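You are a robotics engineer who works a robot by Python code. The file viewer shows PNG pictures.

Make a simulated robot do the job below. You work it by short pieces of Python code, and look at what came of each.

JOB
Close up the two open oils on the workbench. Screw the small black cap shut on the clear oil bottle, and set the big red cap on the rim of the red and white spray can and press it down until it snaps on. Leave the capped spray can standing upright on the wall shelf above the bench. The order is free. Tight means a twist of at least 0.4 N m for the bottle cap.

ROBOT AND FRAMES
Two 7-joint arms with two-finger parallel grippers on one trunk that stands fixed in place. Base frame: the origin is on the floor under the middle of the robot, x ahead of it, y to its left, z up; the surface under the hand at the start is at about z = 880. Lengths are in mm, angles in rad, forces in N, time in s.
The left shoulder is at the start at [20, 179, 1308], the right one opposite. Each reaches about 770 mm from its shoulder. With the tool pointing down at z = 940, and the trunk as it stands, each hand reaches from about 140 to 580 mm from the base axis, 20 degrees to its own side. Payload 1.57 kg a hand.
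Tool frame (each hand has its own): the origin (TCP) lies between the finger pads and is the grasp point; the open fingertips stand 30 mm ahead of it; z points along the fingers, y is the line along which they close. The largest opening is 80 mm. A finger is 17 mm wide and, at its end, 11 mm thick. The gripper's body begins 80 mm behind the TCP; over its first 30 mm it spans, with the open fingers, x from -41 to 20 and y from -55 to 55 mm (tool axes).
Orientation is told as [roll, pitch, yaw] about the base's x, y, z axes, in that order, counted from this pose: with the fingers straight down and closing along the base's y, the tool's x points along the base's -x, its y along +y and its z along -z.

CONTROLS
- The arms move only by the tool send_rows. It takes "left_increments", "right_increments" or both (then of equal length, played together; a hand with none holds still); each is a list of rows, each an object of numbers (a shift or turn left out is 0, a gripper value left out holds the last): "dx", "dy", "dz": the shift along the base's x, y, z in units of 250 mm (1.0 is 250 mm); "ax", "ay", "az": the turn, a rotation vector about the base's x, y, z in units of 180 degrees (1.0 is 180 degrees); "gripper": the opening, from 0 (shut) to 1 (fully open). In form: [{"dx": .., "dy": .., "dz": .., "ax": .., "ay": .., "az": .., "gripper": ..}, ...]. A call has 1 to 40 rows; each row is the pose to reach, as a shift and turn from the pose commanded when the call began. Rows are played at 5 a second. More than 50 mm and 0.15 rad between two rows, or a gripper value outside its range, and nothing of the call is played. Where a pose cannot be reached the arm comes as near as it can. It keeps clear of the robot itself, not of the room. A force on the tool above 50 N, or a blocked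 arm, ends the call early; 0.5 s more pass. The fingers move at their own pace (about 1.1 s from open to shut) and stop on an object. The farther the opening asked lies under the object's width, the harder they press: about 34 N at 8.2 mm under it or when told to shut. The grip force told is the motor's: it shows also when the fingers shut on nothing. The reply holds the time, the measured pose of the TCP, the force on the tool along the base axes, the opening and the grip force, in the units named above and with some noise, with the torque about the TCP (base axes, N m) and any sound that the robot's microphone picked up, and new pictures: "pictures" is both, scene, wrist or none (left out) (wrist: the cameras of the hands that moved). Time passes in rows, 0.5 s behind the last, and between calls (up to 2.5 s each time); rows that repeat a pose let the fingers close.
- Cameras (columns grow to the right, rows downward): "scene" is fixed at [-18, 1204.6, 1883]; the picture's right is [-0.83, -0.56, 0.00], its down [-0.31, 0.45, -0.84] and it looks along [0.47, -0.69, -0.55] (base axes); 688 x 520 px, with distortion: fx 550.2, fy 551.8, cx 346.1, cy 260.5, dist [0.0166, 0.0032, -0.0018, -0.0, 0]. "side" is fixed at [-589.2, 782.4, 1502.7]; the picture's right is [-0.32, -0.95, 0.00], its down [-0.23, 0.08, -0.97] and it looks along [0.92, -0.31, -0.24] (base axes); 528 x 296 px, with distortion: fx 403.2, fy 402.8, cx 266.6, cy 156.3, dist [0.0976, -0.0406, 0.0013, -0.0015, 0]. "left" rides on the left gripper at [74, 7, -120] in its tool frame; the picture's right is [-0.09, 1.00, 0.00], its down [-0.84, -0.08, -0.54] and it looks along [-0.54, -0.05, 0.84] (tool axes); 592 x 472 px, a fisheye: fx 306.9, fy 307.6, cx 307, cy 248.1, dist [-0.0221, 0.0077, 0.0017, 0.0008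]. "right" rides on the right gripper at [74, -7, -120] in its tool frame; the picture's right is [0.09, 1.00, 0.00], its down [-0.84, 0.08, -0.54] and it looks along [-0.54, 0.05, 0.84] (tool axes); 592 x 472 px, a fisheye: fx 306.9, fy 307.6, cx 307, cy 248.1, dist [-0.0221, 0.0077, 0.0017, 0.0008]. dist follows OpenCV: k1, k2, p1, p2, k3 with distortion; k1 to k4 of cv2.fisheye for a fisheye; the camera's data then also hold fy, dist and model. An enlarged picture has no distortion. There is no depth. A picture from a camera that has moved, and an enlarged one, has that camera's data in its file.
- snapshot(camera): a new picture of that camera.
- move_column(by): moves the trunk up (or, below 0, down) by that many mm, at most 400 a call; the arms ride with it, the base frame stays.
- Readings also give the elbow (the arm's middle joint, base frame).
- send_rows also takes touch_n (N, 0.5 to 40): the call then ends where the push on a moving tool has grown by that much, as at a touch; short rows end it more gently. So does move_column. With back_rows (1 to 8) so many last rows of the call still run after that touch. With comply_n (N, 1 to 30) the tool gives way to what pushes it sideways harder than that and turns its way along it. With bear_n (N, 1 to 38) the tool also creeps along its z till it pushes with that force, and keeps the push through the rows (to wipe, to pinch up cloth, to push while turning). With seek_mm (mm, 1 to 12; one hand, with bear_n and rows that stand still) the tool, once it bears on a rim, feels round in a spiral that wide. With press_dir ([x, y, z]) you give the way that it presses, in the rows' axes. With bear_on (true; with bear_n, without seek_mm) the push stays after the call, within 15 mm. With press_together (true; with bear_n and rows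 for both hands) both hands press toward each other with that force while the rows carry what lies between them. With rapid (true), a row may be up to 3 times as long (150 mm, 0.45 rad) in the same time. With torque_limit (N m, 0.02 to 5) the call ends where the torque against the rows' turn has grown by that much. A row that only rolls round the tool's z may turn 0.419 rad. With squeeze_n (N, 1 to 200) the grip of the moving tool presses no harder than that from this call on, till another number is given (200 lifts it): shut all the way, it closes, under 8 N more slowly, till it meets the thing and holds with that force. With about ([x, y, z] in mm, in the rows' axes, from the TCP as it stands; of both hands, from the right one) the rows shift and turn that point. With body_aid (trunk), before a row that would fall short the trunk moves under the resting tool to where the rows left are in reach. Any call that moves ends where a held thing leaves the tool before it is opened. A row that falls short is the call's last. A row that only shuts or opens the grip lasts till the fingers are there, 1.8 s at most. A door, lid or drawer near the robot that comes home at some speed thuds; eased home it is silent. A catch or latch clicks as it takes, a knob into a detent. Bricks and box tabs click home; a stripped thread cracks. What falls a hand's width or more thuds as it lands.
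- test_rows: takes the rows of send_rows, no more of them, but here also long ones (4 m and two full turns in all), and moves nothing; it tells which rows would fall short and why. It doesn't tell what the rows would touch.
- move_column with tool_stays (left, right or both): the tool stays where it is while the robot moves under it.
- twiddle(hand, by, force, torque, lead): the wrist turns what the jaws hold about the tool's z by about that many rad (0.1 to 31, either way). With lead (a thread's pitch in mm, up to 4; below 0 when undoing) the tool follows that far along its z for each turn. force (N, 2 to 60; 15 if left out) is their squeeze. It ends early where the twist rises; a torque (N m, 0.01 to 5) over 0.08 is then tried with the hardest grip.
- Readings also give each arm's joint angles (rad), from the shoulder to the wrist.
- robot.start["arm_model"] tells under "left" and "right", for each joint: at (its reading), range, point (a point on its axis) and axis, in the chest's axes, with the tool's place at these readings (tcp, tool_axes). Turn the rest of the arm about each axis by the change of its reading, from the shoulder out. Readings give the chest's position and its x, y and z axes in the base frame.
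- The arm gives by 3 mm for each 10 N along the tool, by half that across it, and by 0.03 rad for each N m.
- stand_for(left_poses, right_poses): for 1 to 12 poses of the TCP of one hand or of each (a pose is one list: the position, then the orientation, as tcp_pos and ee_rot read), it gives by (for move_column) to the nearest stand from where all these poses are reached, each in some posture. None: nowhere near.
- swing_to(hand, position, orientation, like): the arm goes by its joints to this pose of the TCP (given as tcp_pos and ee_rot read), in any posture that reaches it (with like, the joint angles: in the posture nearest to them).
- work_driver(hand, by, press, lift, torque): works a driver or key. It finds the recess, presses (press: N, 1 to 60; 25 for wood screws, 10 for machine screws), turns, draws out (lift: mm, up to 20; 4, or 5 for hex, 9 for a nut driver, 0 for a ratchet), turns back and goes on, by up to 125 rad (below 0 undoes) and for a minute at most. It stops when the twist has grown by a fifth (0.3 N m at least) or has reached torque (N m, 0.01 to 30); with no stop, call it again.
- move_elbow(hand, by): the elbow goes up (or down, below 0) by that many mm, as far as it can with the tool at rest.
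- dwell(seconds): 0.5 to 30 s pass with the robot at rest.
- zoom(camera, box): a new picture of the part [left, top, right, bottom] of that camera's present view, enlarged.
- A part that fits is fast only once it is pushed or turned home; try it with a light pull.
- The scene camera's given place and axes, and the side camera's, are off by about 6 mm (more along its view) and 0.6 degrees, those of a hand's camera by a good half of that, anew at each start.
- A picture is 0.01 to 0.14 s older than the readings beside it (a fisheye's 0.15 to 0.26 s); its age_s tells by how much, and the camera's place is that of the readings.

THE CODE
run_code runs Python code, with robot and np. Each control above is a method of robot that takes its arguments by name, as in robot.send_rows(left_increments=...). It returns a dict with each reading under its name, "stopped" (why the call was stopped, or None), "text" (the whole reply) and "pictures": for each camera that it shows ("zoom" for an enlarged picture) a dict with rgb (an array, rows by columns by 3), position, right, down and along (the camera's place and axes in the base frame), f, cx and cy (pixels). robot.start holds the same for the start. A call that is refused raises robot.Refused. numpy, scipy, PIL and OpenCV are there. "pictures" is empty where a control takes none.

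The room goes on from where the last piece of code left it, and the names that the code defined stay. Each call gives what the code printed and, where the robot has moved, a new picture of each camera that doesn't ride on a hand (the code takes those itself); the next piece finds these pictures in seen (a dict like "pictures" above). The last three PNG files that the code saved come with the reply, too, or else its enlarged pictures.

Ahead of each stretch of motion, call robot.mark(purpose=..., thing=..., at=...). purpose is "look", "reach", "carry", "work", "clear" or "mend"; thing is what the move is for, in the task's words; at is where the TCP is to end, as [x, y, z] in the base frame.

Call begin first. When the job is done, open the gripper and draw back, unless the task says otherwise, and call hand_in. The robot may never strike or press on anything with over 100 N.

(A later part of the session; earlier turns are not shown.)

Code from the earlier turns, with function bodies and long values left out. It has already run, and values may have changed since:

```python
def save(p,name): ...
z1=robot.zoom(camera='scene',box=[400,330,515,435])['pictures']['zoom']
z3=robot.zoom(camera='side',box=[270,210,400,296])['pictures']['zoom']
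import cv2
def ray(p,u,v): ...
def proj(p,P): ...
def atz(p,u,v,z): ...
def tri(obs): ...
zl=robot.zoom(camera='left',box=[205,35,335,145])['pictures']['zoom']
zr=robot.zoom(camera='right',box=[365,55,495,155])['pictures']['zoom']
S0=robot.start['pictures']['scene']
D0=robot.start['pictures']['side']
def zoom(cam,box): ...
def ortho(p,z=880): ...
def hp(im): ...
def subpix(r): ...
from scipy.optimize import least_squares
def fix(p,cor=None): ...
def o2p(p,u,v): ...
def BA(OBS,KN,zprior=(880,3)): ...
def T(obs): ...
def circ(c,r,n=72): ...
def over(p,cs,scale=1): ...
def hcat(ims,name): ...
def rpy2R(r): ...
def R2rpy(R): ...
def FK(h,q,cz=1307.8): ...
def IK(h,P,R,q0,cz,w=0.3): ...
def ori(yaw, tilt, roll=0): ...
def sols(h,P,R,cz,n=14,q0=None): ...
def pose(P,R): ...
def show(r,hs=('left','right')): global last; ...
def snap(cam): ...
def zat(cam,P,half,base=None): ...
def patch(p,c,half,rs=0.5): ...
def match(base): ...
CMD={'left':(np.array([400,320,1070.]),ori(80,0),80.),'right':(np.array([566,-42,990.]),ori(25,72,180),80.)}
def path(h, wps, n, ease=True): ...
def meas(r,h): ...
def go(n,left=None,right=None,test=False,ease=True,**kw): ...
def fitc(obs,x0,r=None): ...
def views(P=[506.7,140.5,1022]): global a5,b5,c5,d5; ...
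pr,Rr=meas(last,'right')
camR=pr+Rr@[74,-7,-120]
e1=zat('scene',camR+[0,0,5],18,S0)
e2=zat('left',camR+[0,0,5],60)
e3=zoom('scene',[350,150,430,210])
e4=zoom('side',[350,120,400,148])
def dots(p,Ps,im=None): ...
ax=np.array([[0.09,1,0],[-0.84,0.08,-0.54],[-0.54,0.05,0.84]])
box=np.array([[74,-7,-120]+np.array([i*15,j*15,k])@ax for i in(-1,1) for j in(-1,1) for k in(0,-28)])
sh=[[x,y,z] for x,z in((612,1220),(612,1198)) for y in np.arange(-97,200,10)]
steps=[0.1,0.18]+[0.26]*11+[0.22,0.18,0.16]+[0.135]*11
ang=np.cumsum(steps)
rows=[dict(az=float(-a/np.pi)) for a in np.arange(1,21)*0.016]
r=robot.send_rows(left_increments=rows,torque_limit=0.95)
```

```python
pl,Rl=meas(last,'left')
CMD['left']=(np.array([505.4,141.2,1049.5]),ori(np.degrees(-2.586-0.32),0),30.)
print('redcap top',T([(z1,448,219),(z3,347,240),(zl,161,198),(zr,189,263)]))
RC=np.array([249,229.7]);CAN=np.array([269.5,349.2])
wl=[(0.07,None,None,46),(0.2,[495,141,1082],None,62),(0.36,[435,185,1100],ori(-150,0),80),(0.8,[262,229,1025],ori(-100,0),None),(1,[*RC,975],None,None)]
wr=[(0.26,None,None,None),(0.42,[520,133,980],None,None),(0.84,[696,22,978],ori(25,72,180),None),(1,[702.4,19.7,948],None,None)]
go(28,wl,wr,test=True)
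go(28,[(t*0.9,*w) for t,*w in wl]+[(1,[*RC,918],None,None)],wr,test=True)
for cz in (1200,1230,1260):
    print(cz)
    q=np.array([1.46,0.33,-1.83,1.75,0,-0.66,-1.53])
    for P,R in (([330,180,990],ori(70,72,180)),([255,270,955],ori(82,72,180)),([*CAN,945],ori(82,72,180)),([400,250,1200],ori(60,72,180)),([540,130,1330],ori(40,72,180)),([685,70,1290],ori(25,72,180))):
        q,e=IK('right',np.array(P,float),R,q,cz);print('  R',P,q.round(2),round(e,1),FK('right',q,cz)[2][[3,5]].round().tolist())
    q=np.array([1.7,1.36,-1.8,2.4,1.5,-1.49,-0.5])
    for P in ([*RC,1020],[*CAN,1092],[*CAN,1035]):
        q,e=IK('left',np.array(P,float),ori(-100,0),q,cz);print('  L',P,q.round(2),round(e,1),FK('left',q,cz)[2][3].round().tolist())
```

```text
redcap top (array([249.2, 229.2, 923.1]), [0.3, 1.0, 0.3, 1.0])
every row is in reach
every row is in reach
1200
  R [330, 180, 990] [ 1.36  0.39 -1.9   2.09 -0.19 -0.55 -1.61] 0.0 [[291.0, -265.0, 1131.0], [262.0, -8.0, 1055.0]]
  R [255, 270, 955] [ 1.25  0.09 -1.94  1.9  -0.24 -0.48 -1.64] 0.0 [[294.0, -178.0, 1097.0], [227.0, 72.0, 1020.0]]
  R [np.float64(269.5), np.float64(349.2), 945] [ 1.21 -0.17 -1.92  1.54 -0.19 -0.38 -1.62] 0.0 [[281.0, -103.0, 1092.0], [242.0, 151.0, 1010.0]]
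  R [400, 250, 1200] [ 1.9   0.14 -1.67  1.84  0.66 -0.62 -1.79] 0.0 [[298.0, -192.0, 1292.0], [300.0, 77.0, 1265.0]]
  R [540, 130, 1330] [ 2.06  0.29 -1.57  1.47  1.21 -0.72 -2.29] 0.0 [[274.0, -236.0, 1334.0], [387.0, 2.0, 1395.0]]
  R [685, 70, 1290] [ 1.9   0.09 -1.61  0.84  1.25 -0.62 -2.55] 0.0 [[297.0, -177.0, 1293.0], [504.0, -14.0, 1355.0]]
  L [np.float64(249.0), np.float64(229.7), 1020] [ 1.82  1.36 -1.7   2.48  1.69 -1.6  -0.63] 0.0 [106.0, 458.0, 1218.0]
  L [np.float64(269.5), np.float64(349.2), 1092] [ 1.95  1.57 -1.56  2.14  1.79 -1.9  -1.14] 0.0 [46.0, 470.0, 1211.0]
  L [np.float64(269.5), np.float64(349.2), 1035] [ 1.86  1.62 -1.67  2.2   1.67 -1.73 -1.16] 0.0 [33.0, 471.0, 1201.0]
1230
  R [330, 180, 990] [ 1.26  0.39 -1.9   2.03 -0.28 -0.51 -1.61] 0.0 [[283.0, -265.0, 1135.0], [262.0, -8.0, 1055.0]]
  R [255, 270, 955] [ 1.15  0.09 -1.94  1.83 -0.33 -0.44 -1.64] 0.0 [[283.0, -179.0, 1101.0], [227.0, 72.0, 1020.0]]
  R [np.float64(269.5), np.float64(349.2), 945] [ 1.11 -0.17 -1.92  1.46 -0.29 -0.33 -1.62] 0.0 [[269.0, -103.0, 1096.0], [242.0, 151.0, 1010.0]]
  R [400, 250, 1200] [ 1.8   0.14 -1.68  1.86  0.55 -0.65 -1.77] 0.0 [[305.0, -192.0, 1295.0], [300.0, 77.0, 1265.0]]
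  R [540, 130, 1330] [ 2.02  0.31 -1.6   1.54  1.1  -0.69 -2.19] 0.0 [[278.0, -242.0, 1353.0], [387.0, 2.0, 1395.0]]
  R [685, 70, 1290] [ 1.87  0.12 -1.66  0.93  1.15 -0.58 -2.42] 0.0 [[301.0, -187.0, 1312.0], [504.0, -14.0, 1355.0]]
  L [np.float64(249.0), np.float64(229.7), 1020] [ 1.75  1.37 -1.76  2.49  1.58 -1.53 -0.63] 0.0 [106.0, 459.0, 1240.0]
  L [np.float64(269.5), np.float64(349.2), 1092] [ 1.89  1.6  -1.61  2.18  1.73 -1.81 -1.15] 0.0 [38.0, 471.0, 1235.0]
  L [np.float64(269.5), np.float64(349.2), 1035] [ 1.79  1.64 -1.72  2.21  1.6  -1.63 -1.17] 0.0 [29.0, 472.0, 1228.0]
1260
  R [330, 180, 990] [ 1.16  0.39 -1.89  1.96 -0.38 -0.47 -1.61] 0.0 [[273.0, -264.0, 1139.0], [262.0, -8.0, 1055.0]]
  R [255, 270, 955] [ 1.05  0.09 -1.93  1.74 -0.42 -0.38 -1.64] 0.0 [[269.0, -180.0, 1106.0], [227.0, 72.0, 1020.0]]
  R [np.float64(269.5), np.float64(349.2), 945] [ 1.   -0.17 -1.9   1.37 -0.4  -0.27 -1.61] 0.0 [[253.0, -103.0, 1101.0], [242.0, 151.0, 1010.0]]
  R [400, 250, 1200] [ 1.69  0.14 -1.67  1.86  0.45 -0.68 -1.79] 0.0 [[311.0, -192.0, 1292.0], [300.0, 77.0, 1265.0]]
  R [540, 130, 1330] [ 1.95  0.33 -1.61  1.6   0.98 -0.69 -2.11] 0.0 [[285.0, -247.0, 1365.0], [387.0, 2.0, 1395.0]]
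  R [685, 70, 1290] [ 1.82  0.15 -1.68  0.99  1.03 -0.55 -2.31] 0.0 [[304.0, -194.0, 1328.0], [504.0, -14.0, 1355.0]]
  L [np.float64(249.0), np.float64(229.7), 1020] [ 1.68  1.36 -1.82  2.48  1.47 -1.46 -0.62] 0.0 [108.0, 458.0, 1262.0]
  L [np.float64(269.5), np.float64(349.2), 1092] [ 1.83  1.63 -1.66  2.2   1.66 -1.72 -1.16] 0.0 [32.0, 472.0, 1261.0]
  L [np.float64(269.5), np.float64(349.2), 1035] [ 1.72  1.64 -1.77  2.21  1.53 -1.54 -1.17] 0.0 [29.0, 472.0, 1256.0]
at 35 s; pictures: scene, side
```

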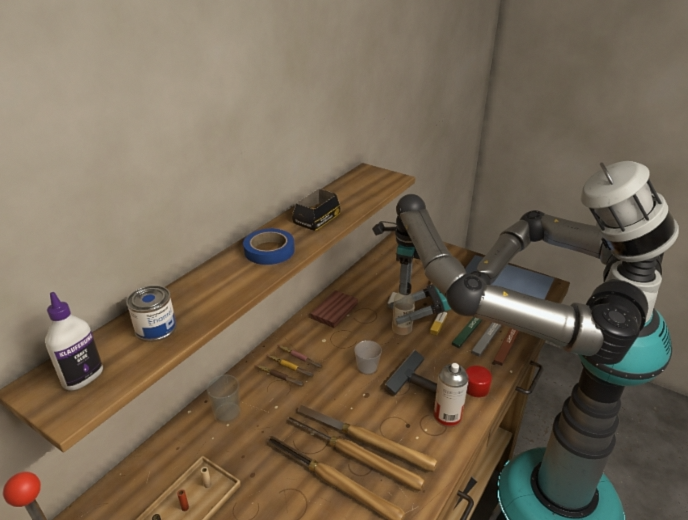

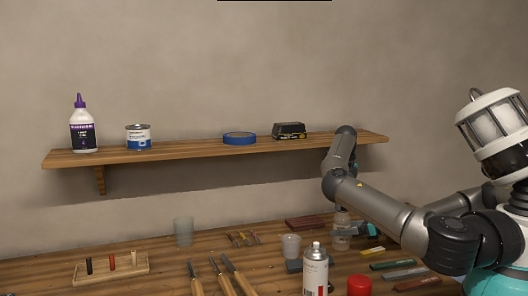

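```python
CMD['left']=(CMD['left'][0],CMD['left'][1],46.)
wl=[(0.07,None,None,50),(0.2,[495,141,1082],None,62),(0.36,[435,185,1100],ori(-158,0),80),(0.8,[262,229,1025],ori(-135,0),None),(1,[*RC,975],None,None)]
robot.mark(purpose='carry',thing='clear oil bottle',at=[702.4,19.7,948])
r=go(28,wl,wr)
L6=snap('left');R6=snap('right')
a6=zat('left',[*RC,915],100,L6)
cs=[((*RC,879.5),31.5),((*RC,921),31.5),((*CAN,1005),31.5),((*CAN,1039),8)]
hcat([over(L6,cs),R6['rgb']],'a.png');hcat([over(a6,cs),zat('scene',[702,20,950],35,S0)['rgb']],'b.png')
```

```text
t 40.9 stopped: None chest [0.6, 0.8, 1128.6]
left [250.3, 230.6, 974.0] [0.004, -0.008, -2.346] F [0.9, 0.0, 0.4] M [0.02, 0.03, -0.01] gap 79.9 0.1 q [1.885, 1.356, -1.653, 2.456, 1.792, -1.655, -1.241] elb [103.2, 458.5, 1153.0]
right [703.2, 20.7, 948.0] [-0.008, 1.259, -2.721] F [0.6, 0.6, 0.2] M [-0.06, 0.02, 0.0] gap 55.0 33.2 q [1.468, 0.201, -1.859, 0.918, 0.176, -0.272, -1.548] elb [306.0, -212.6, 1091.9]
["left joints allow a turn about the tool's z of: [1.745, -4.189]", "right joints allow a turn about the tool's z of: [4.712, -2.618]"]
at 41 s; pictures: scene, side, a.png, b.png
```

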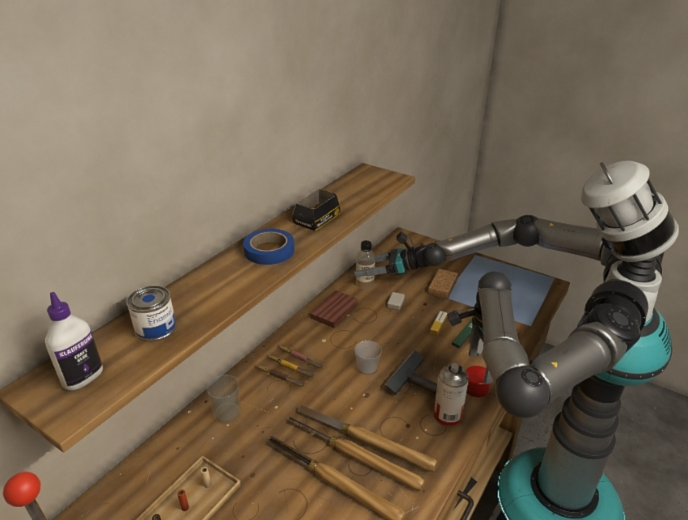

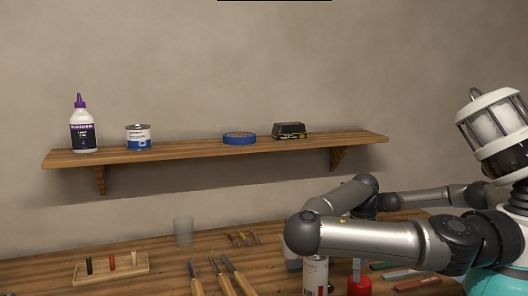

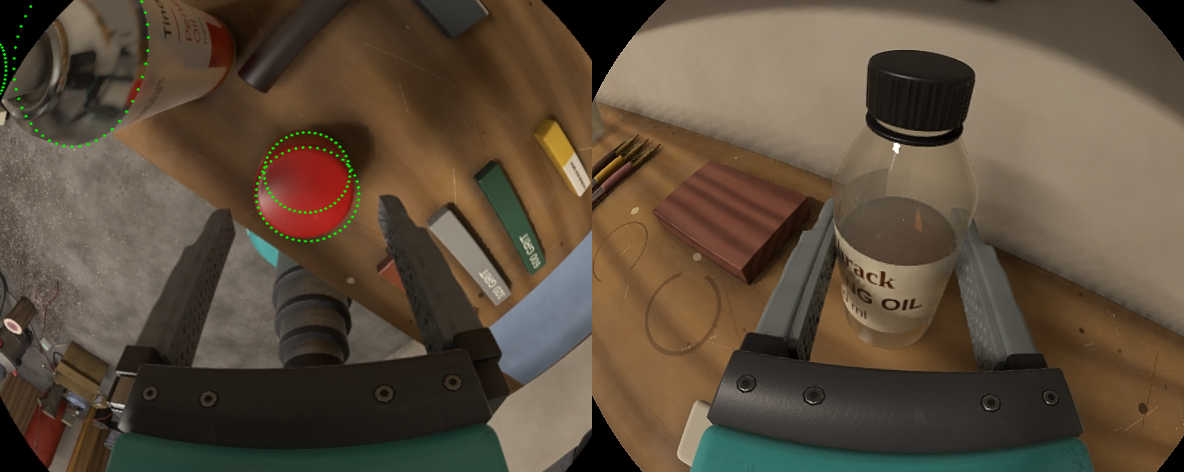

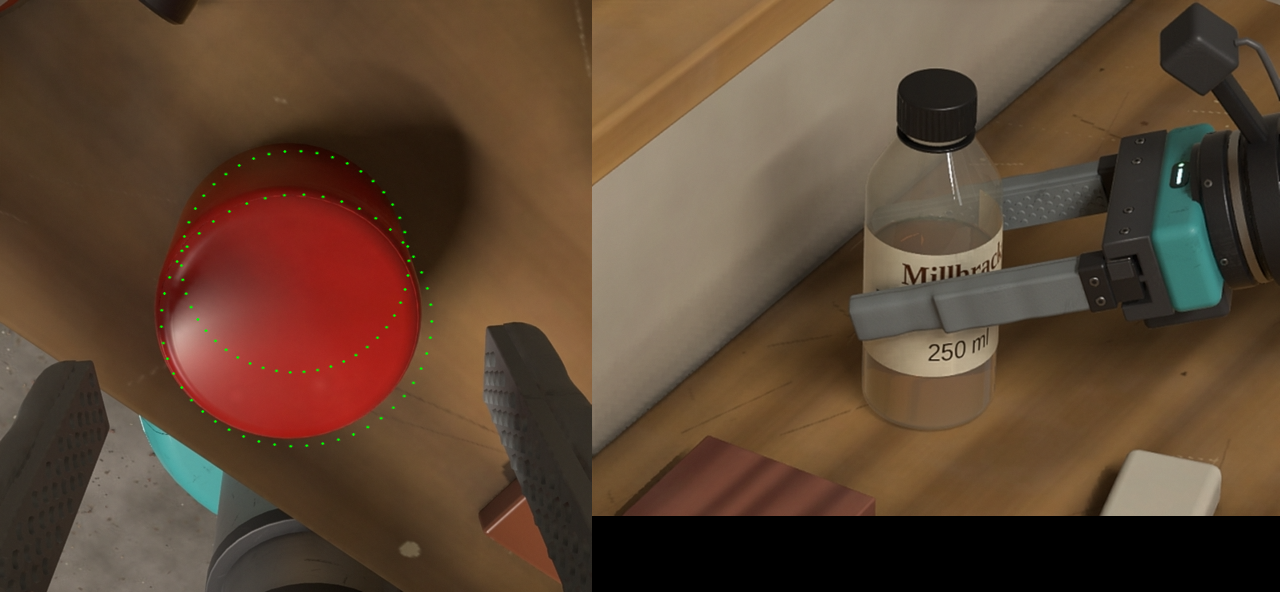

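```python
c,res_=fitc([(a6,[(155,312),(421,312),(290,187),(288,438)])],[249,230,921.],r=31)
c2=atz(fix(a6),288,312,921)-atz(fix(a6),296,320.5,921)
print(c,res_,c2)
tgt=RC+c2[:2]-np.array([1.0,0.8]);print(tgt)
robot.mark(purpose='reach',thing='big red cap',at=[float(tgt[0]),float(tgt[1]),919])
CMD['right']=(CMD['right'][0],CMD['right'][1],62.)
wl=[(0.5,[*tgt,920],None,80),(0.72,None,None,60),(1,None,None,0)]
wr=[(0.22,None,None,80),(0.6,[640,-9,966],None,None),(1,[565,-25,985],ori(35,72,180),None)]
go(13,wl,wr,test=True,ease=False)
r=go(13,wl,wr,ease=False)
L7=snap('left');R7=snap('right')
hcat([L7['rgb'],R7['rgb']],'a.png')
```

```text
[249.1 232.2 920.5] [-0.1 -0.1  0.2  0.2] [0.415 2.767 0.   ]
[248.415 231.667]
every row is in reach
t 44.0 stopped: None chest [0.7, 0.8, 1128.6]
left [248.6, 231.4, 919.0] [0.005, -0.004, -2.35] F [0.3, 0.5, -0.5] M [-0.01, 0.0, -0.01] gap 64.5 33.4 q [1.735, 1.377, -1.74, 2.487, 1.585, -1.536, -1.241] elb [102.9, 460.0, 1134.0]
right [565.8, -25.1, 985.0] [0.002, 1.255, -2.535] F [-0.7, 0.4, 0.5] M [0.0, 0.01, -0.03] gap 79.7 0.1 q [1.597, 0.728, -1.871, 1.806, 0.106, -0.457, -1.581] elb [258.0, -352.3, 1124.3]
["left joints allow a turn about the tool's z of: [1.745, -4.189]", "right joints allow a turn about the tool's z of: [5.76, -2.443]"]
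at 44 s; pictures: scene, side, a.png
```

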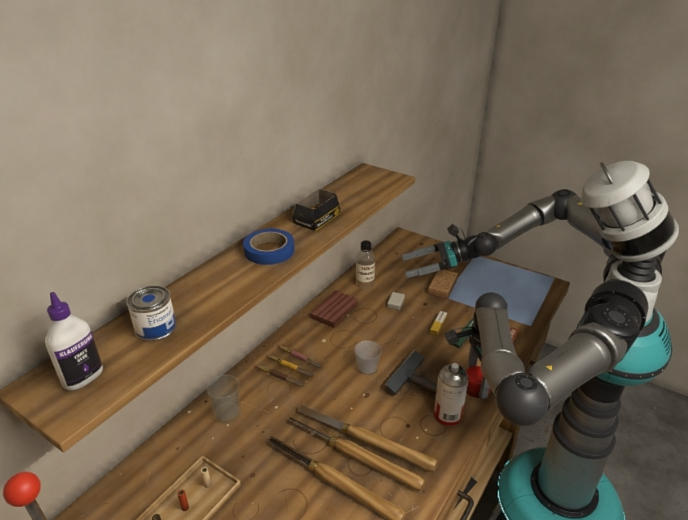

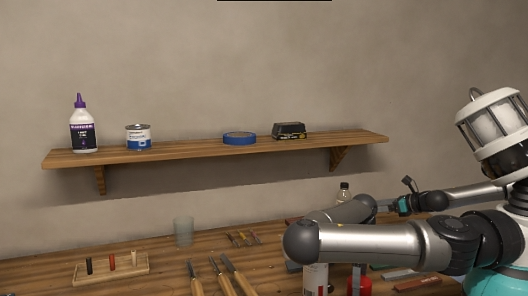

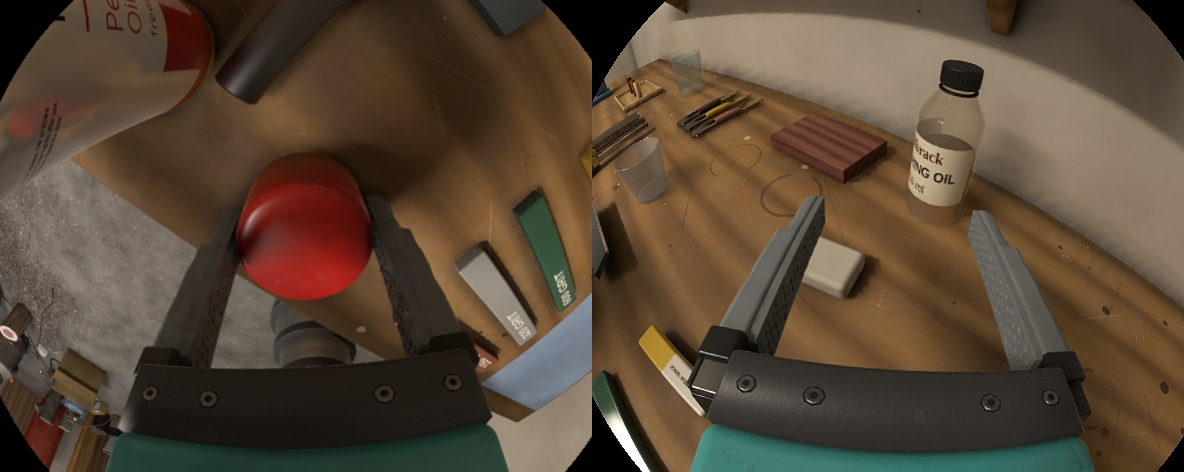

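```python
robot.mark(purpose='carry',thing='big red cap',at=[269.5,350,1088])
r=robot.move_column(by=100);show(r)
for h in CMD: CMD[h]=(CMD[h][0]+[0,0,100],*CMD[h][1:])
CAN=np.array([269.5,350.])
wl=[(0.3,[252,246,1085],None,None),(0.7,[*CAN,1092],None,None),(1,[*CAN,1084],None,None)]
wr=[(0.38,[385,105,1050],ori(65,72,180),None),(0.7,[257,238,984],ori(82,72,180),None),(0.82,[261,288,966],None,None),(1,[*CAN,948],None,None)]
go(22,wl,wr,test=True)
```

```text
t 45.8 stopped: None chest [0.9, -0.8, 1228.9]
left [249.8, 231.2, 1018.0] [0.005, -0.002, -2.35] F [0.3, -0.1, 0.8] M [0.03, 0.0, 0.05] gap 64.5 33.2 q [1.78, 1.375, -1.796, 2.485, 1.58, -1.52, -1.243] elb [101.3, 458.7, 1240.5]
right [565.1, -24.4, 1084.0] [-0.002, 1.252, -2.538] F [-0.8, -0.5, 0.0] M [0.02, 0.03, 0.01] gap 79.7 0.0 q [1.583, 0.73, -1.857, 1.806, 0.112, -0.459, -1.597] elb [256.1, -354.5, 1224.6]
every row is in reach
at 46 s; pictures: scene, side
```

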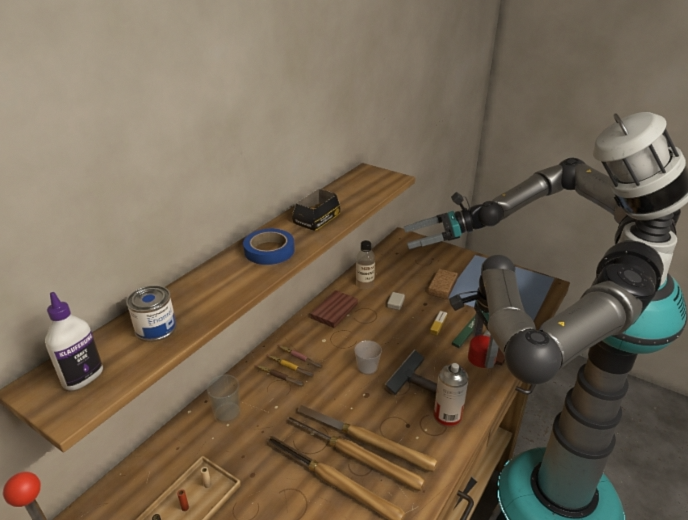

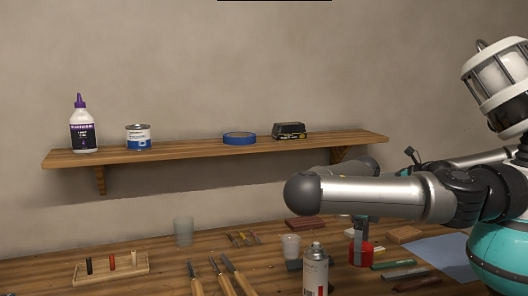

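```python
r=go(22,wl,wr)
def views2(P=[269.5,350,1030]):
    global a8,b8,c8,d8,L8,R8
    L8=snap('left');R8=snap('right')
    a8=zat('left',P,120,L8);b8=zat('right',P,150,R8);c8=zat('scene',P,32,S0);d8=zat('side',P,24,D0)
    hcat([L8['rgb'],R8['rgb']],'c.png');hcat([a8['rgb'],b8['rgb']],'b.png');hcat([c8['rgb'],cv2.resize(d8['rgb'],None,fx=2,fy=2,interpolation=cv2.INTER_CUBIC)],'a.png')
views2()
```

```text
t 50.7 stopped: None chest [0.8, -0.9, 1228.9]
left [270.5, 349.2, 1083.7] [0.005, -0.002, -2.351] F [-0.2, 0.3, 0.3] M [-0.01, 0.03, 0.01] gap 64.5 34.3 q [1.862, 1.613, -1.609, 2.18, 1.71, -1.78, -1.765] elb [34.7, 469.7, 1236.1]
right [271.0, 350.5, 947.8] [-0.003, 1.26, -1.721] F [-0.1, -0.1, 0.3] M [0.03, 0.02, -0.01] gap 79.7 0.1 q [1.096, -0.166, -1.888, 1.47, -0.239, -0.337, -1.691] elb [271.0, -106.5, 1094.2]
["left joints allow a turn about the tool's z of: [1.222, -4.712]", "right joints allow a turn about the tool's z of: [2.443, -2.269]"]
at 51 s; pictures: scene, side, c.png, b.png, a.png
```

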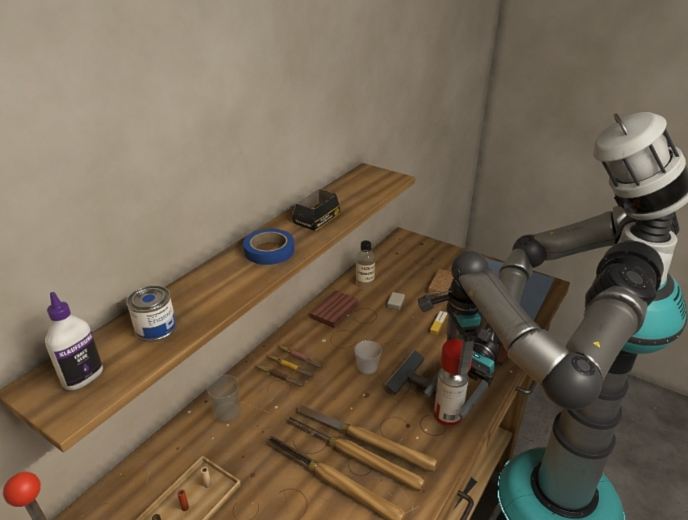

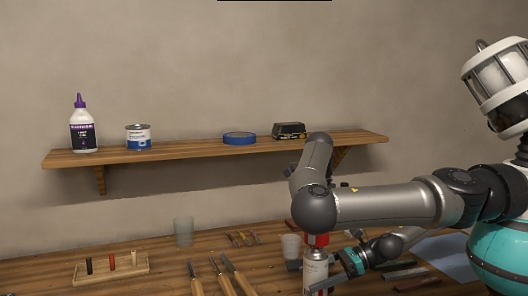

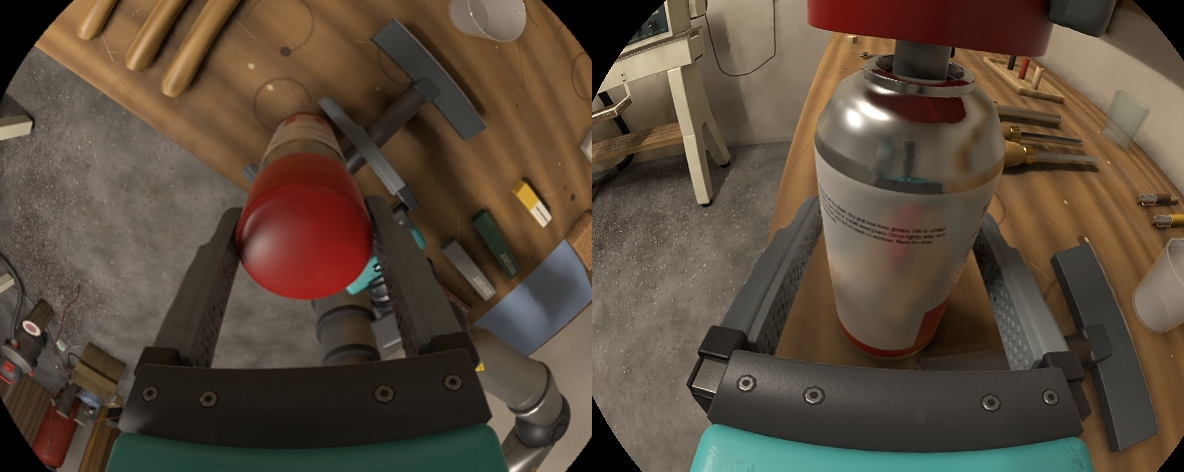

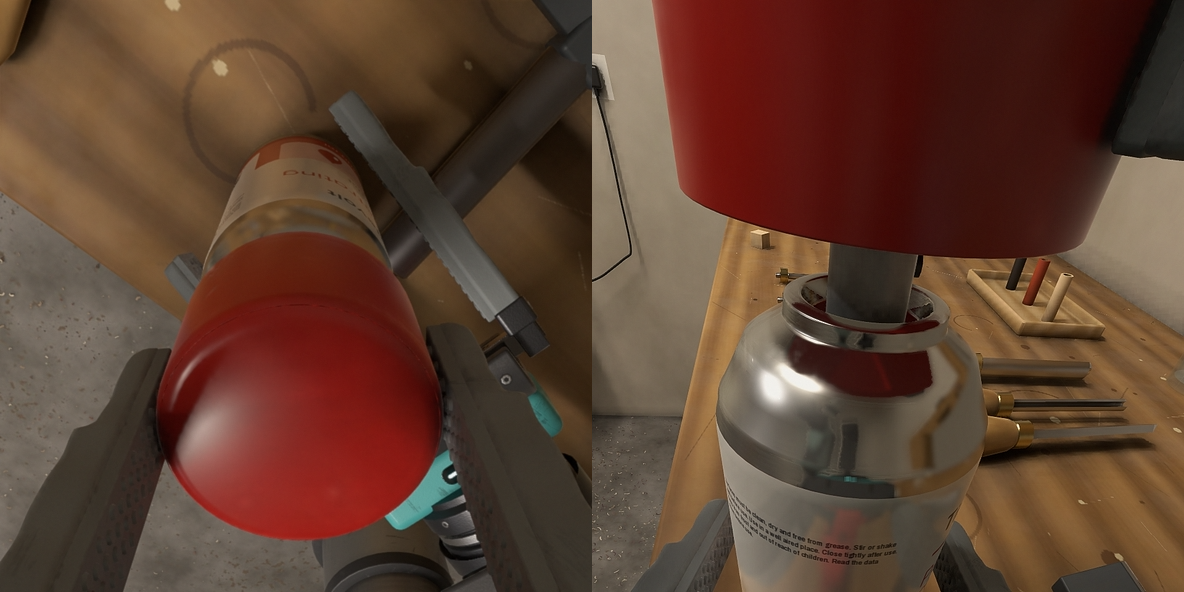

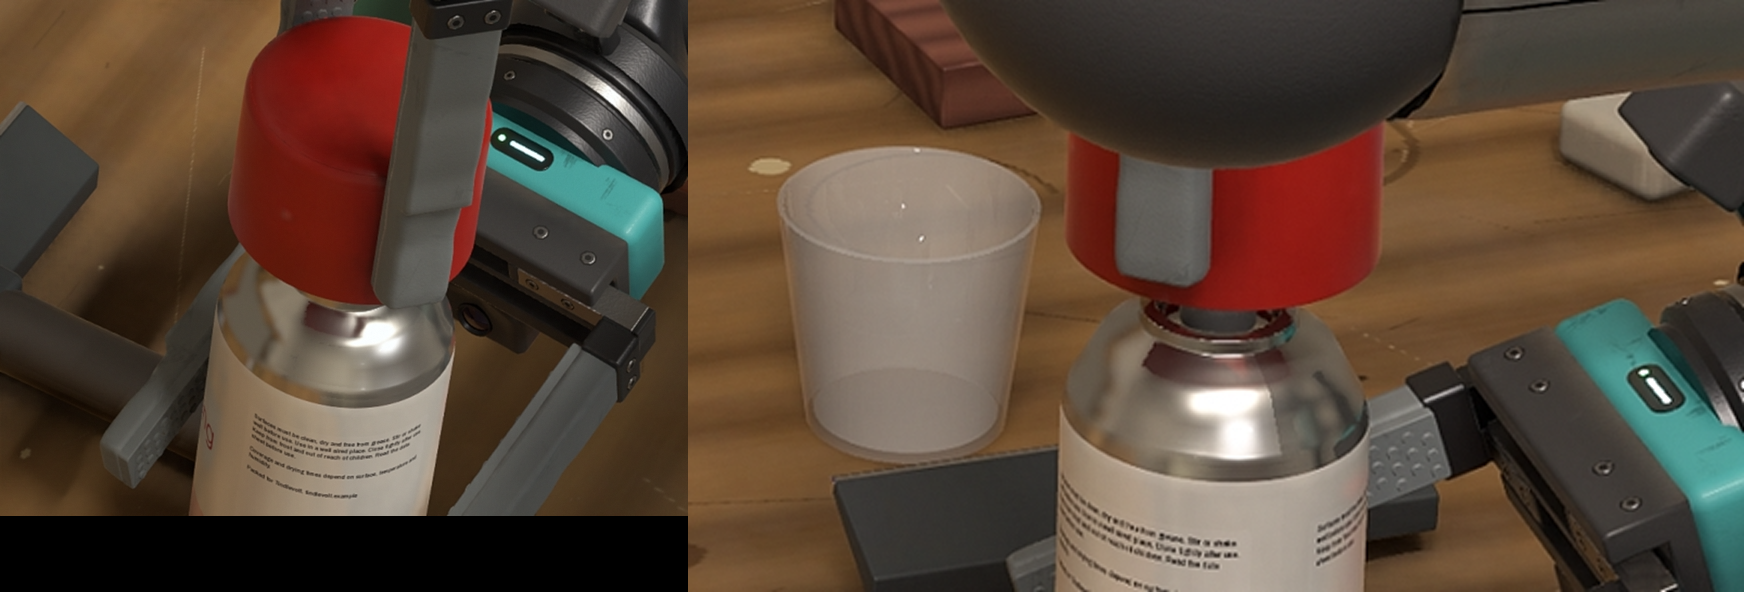

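```python
def sd(u,v): return ((u-688+.5)/2-.5,(v+.5)/2-.5)
def axisfit(obs,x0):
    # silhouette points of an upright cylinder
    rs=[ray(fix(p),u,v) for p,pts in obs for u,v in pts]
    def f(x):
        return [abs((x[0]-o[0])*d[1]-(x[1]-o[1])*d[0])/np.hypot(d[0],d[1])-x[2] for o,d in rs]
    s=least_squares(f,x0);return s.x.round(2),s.fun.round(2)
can_o=[(c8,[(211,335),(453,355)]),(d8,[sd(1060,440),sd(1367,460)]),(b8,[(125,430),(385,460)])]
cap_o=[(c8,[(229,195),(476,232)]),(d8,[sd(1066.5,225),sd(1382.5,240)]),(b8,[(83,160),(515,183)])]
for k in ([0,1],[1,2],[0,1,2]): print(k,'can',axisfit([can_o[i] for i in k],[269,350,31]),'cap',axisfit([cap_o[i] for i in k],[269,350,32]))
print('left cam: shoulder',fitc([(a8,[(297,199),(240,214),(350,214),(215,243),(378,242)])],[269,350,1005.],r=31.5),'capbot',fitc([(a8,[(297,232),(240,248),(360,250),(205,280),(395,283)])],[269,350,1044.],r=32.5))
print(fitc([(c8,[(229,205),(260,265),(320,298),(370,303),(465,262)]),(d8,[sd(1067,243),sd(1230,310),sd(1320,300),sd(1381,262)]),(b8,[(95,194),(240,243),(390,259),(480,250)]),(a8,[(297,232),(240,248),(360,250)])],[269,350,1044.,32.5]))
print(fitc([(c8,[(212,322),(260,383),(340,408),(410,392),(452,348)]),(d8,[sd(1061,420),sd(1130,466),sd(1230,481),sd(1320,468),sd(1366,440)]),(b8,[(128,435),(210,483),(290,499),(360,484)]),(a8,[(297,199),(240,214),(350,214)])],[269,350,1005.,31.5]))
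print('can in right cam only',axisfit([can_o[2]],[269,350,31.5]), 'tcp',last['right_tcp_pos'])
```

```text
[0, 1] can (array([269.69, 349.33,  32.09]), array([ 0.17,  0.17, -0.17, -0.17])) cap (array([269.79, 348.51,  32.51]), array([ 0.04,  0.04, -0.04, -0.04]))
[1, 2] can (array([269.23, 349.54,  31.96]), array([-0.03, -0.07,  0.06,  0.05])) cap (array([269.75, 348.54,  32.42]), array([ 0.03,  0.06, -0.05, -0.04]))
[0, 1, 2] can (array([269.39, 349.6 ,  32.07]), array([ 0.37, -0.01, -0.27, -0.05,  0.12, -0.17])) cap (array([269.76, 348.56,  32.46]), array([ 0.09,  0.07, -0.04,  0.04, -0.09, -0.08]))
left cam: shoulder (array([ 268.1,  349.5, 1001.8]), array([-0.3,  0.4,  0.1, -0.2,  0.1])) capbot (array([ 266.6,  347.3, 1033.8]), array([ 0.1, -0.1, -0.2, -0.1,  0.1]))
(array([ 269.1,  349.2, 1044.3,   32.5]), array([ 0.3,  0.5,  0.6, -0.2, -0.7,  0.1,  0.4,  0.4,  0.7, -0.9, -0.4,
       -0.2,  0.3, -0.2, -0.4, -0.7]))
(array([ 269.3,  350.1, 1005.5,   31.9]), array([ 1.5,  0.8,  0.1, -1.3, -0.3,  0.7,  0.2, -0.2,  0.3,  1.3,  0.3,
       -1.2, -0.1,  0.5, -1.2, -0.3, -1.1]))
can in right cam only (array([269.26, 349.74,  32.08]), array([-0.,  0.])) tcp [271.0, 350.5, 947.8]
at 51 s; pictures: none, as the robot has not moved
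```

```python
robot.mark(purpose='carry',thing='big red cap',at=[269.3,351,1045])
r=go(8,[(0.35,[269.3,351,1076],None,None),(1,[269.3,351,1056],None,None)],[(0.15,[268.4,350,948],None,72),(0.5,None,None,60),(1,None,None,0)],ease=False)
views2([269.5,350,1015])
```

```text
t 52.5 stopped: None chest [0.8, -0.9, 1228.9]
left [269.7, 351.1, 1055.8] [0.005, -0.004, -2.35] F [-0.1, 0.5, -0.1] M [0.01, 0.02, 0.03] gap 64.5 33.8 q [1.801, 1.634, -1.651, 2.197, 1.651, -1.696, -1.777] elb [30.6, 474.1, 1233.1]
right [270.6, 350.0, 947.5] [-0.001, 1.26, -1.719] F [-0.6, 0.3, -0.4] M [0.03, 0.04, -0.02] gap 64.8 34.1 q [1.094, -0.164, -1.888, 1.473, -0.241, -0.339, -1.691] elb [266.4, -105.6, 1089.2]
["left joints allow a turn about the tool's z of: [1.222, -4.712]", "right joints allow a turn about the tool's z of: [2.443, -2.269]"]
at 53 s; pictures: scene, side, c.png, b.png, a.png
```

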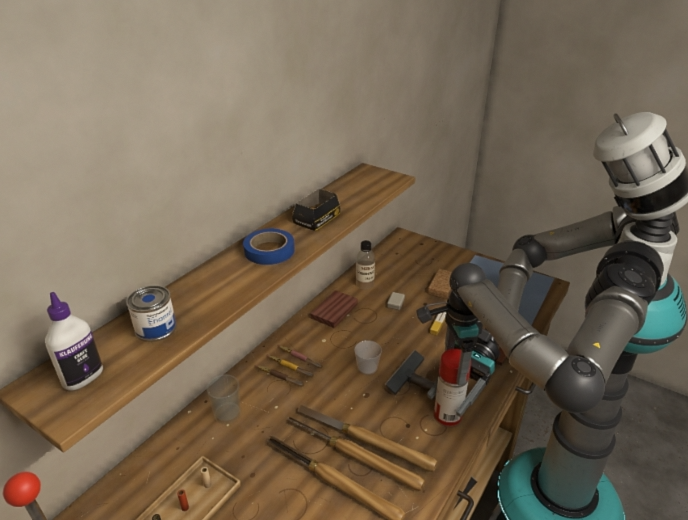

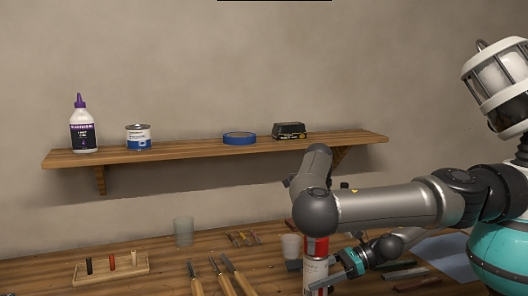

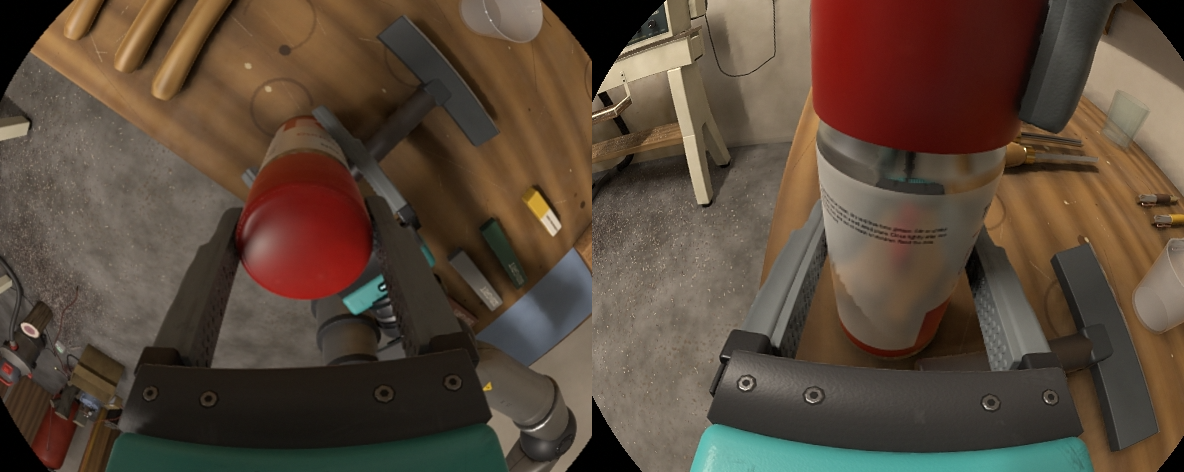

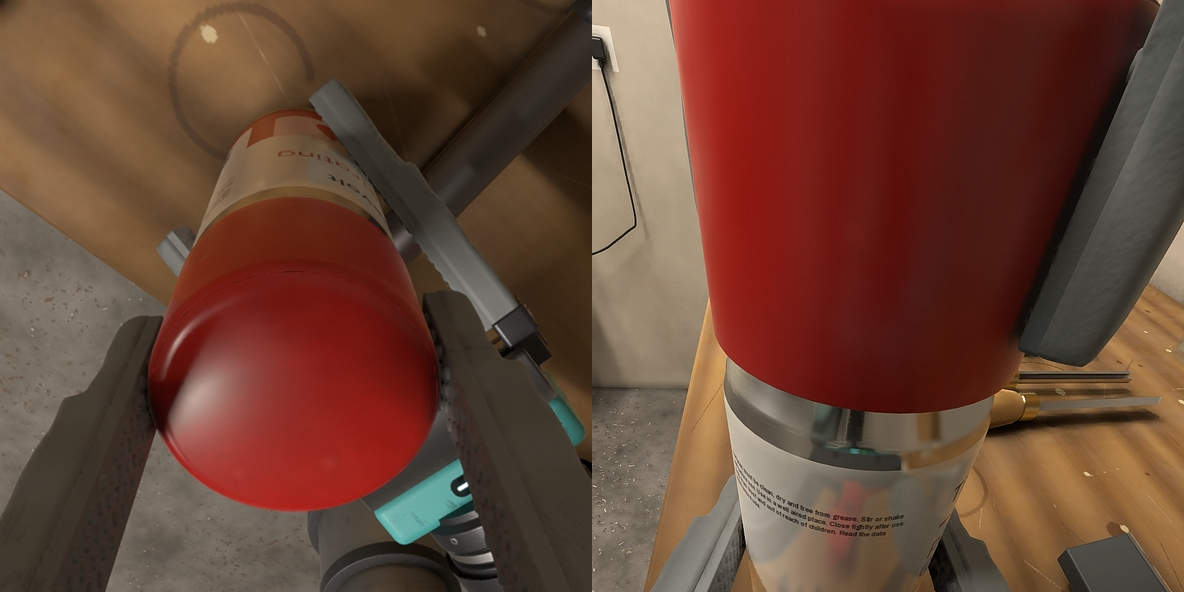

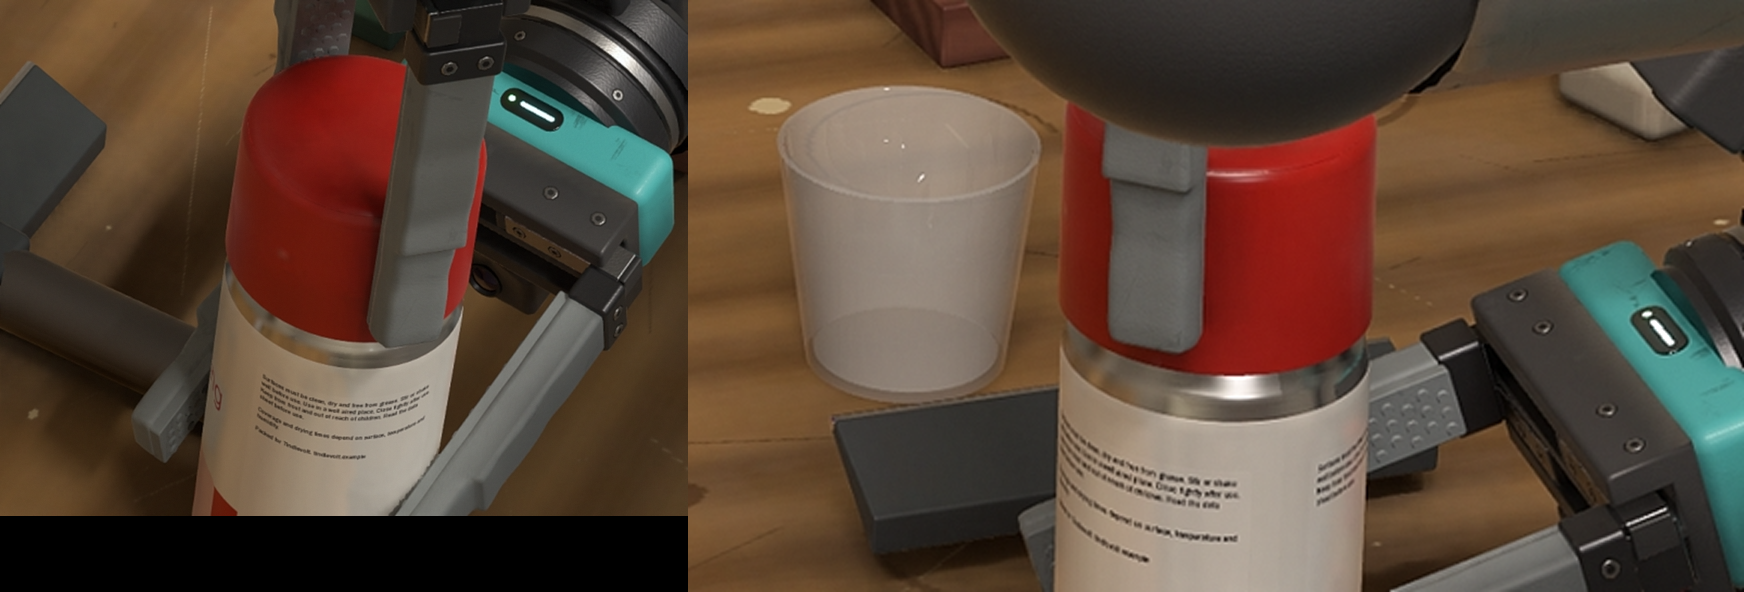

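```python
robot.mark(purpose='work',thing='big red cap',at=[269.3,351,1043])
r=go(15,[(1,[269.3,351,1027],None,None)],ease=False,touch_n=34)
views2([269.5,350,1015])
```

```text
t 55.5 stopped: stopped in row 12 (left hand): the force on the tool changed by as much as was asked; the commanded pose now lies on the row's line, as far along as the tool got chest [0.8, -1.1, 1228.8]
left [271.3, 349.6, 1049.0] [0.002, 0.002, -2.347] F [-0.2, -0.2, 4.0] M [0.1, 0.01, 0.02] gap 64.5 33.1 q [1.773, 1.632, -1.649, 2.199, 1.634, -1.676, -1.777] elb [30.6, 474.1, 1233.1]
right [271.5, 349.0, 947.5] [-0.001, 1.26, -1.719] F [0.8, 0.1, 2.4] M [-0.11, 0.04, -0.02] gap 64.8 33.7 q [1.094, -0.166, -1.888, 1.468, -0.241, -0.335, -1.691] elb [266.4, -105.6, 1089.2]
["left joints allow a turn about the tool's z of: [1.222, -4.712]", 'heard: snap', "stopped in row 12 (left hand): the force on the tool changed by as much as was asked; the commanded pose now lies on the row's line, as far along as the tool got"]
at 55 s; pictures: scene, side, c.png, b.png, a.png
```

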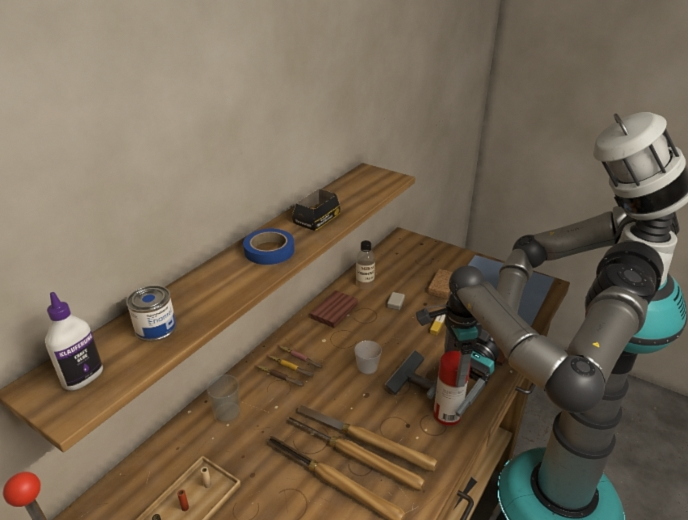

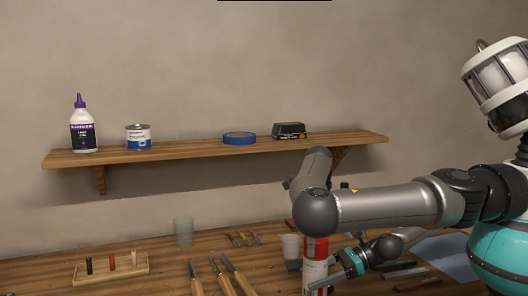

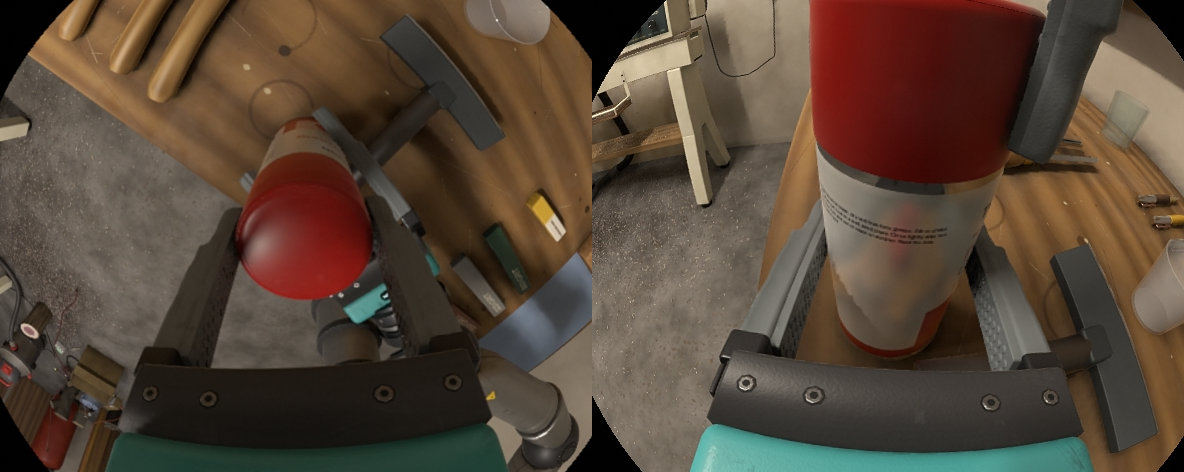

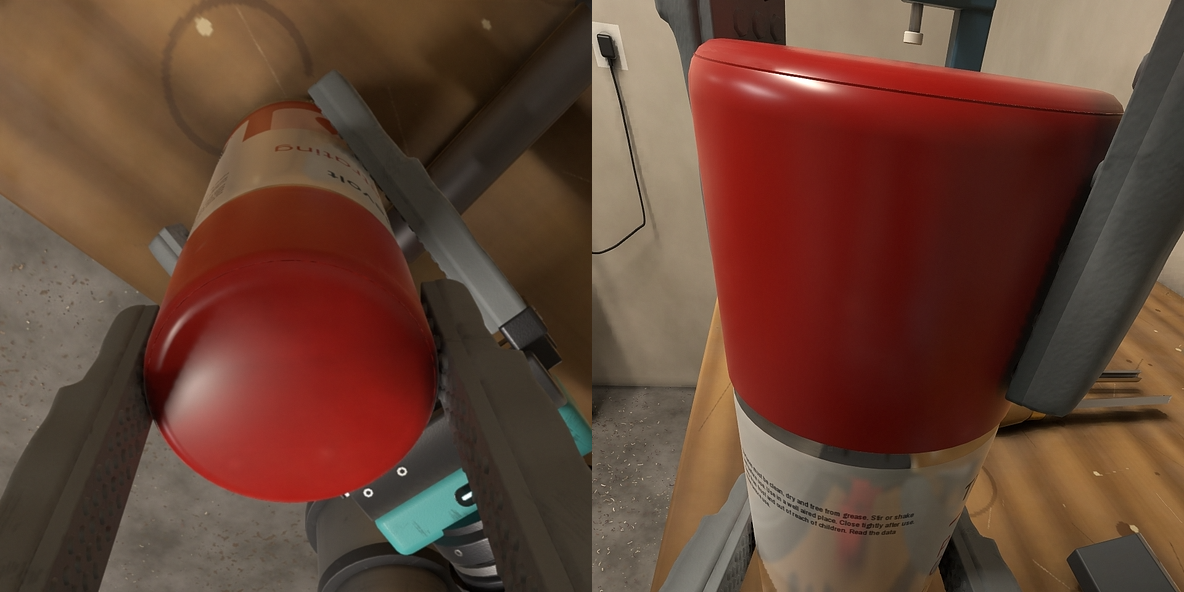

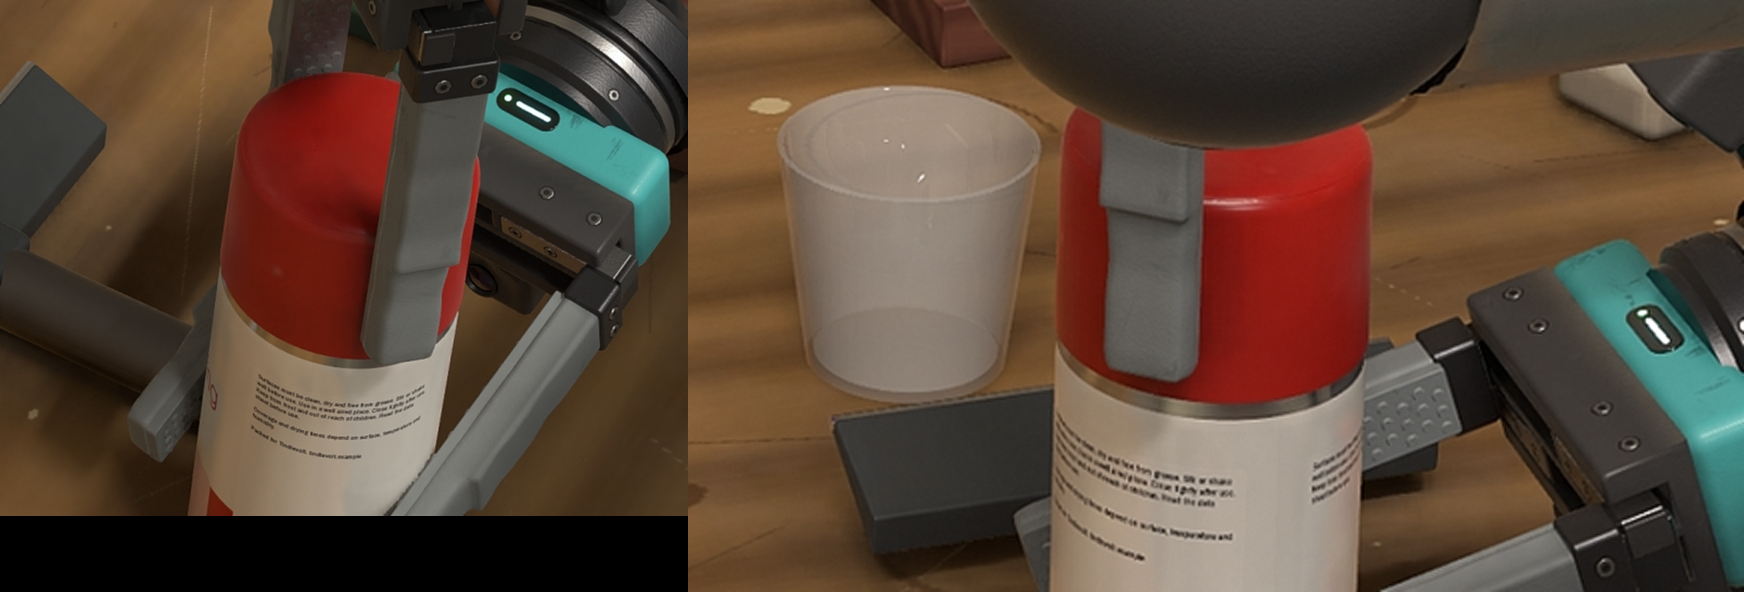

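```python
P=CMD['left'][0]
robot.mark(purpose='work',thing='big red cap',at=[float(P[0]),float(P[1]),float(P[2]+3)])
r=go(3,[(0.34,P+[0,0,3],None,None),(1,None,None,None)],ease=False)
b9=zat('right',[269.5,350,1015],150);d9=zat('side',[269.5,350,1015],24,D0)
hcat([b9['rgb'],cv2.resize(d9['rgb'],None,fx=2,fy=2)],'a.png')
```

```text
t 56.1 stopped: None chest [0.9, -0.8, 1228.9]
left [270.2, 349.7, 1049.3] [0.004, 0.002, -2.345] F [1.5, 0.8, -5.5] M [0.08, 0.03, 0.06] gap 64.5 32.8 q [1.773, 1.635, -1.648, 2.204, 1.634, -1.676, -1.775] elb [29.7, 471.7, 1229.1]
right [269.4, 350.3, 948.2] [-0.001, 1.26, -1.716] F [-0.7, -1.7, 2.8] M [-0.03, -0.07, -0.02] gap 64.8 34.0 q [1.094, -0.166, -1.888, 1.471, -0.243, -0.337, -1.691] elb [266.4, -105.6, 1089.2]
["left joints allow a turn about the tool's z of: [1.222, -4.712]"]
at 56 s; pictures: scene, side, a.png
```

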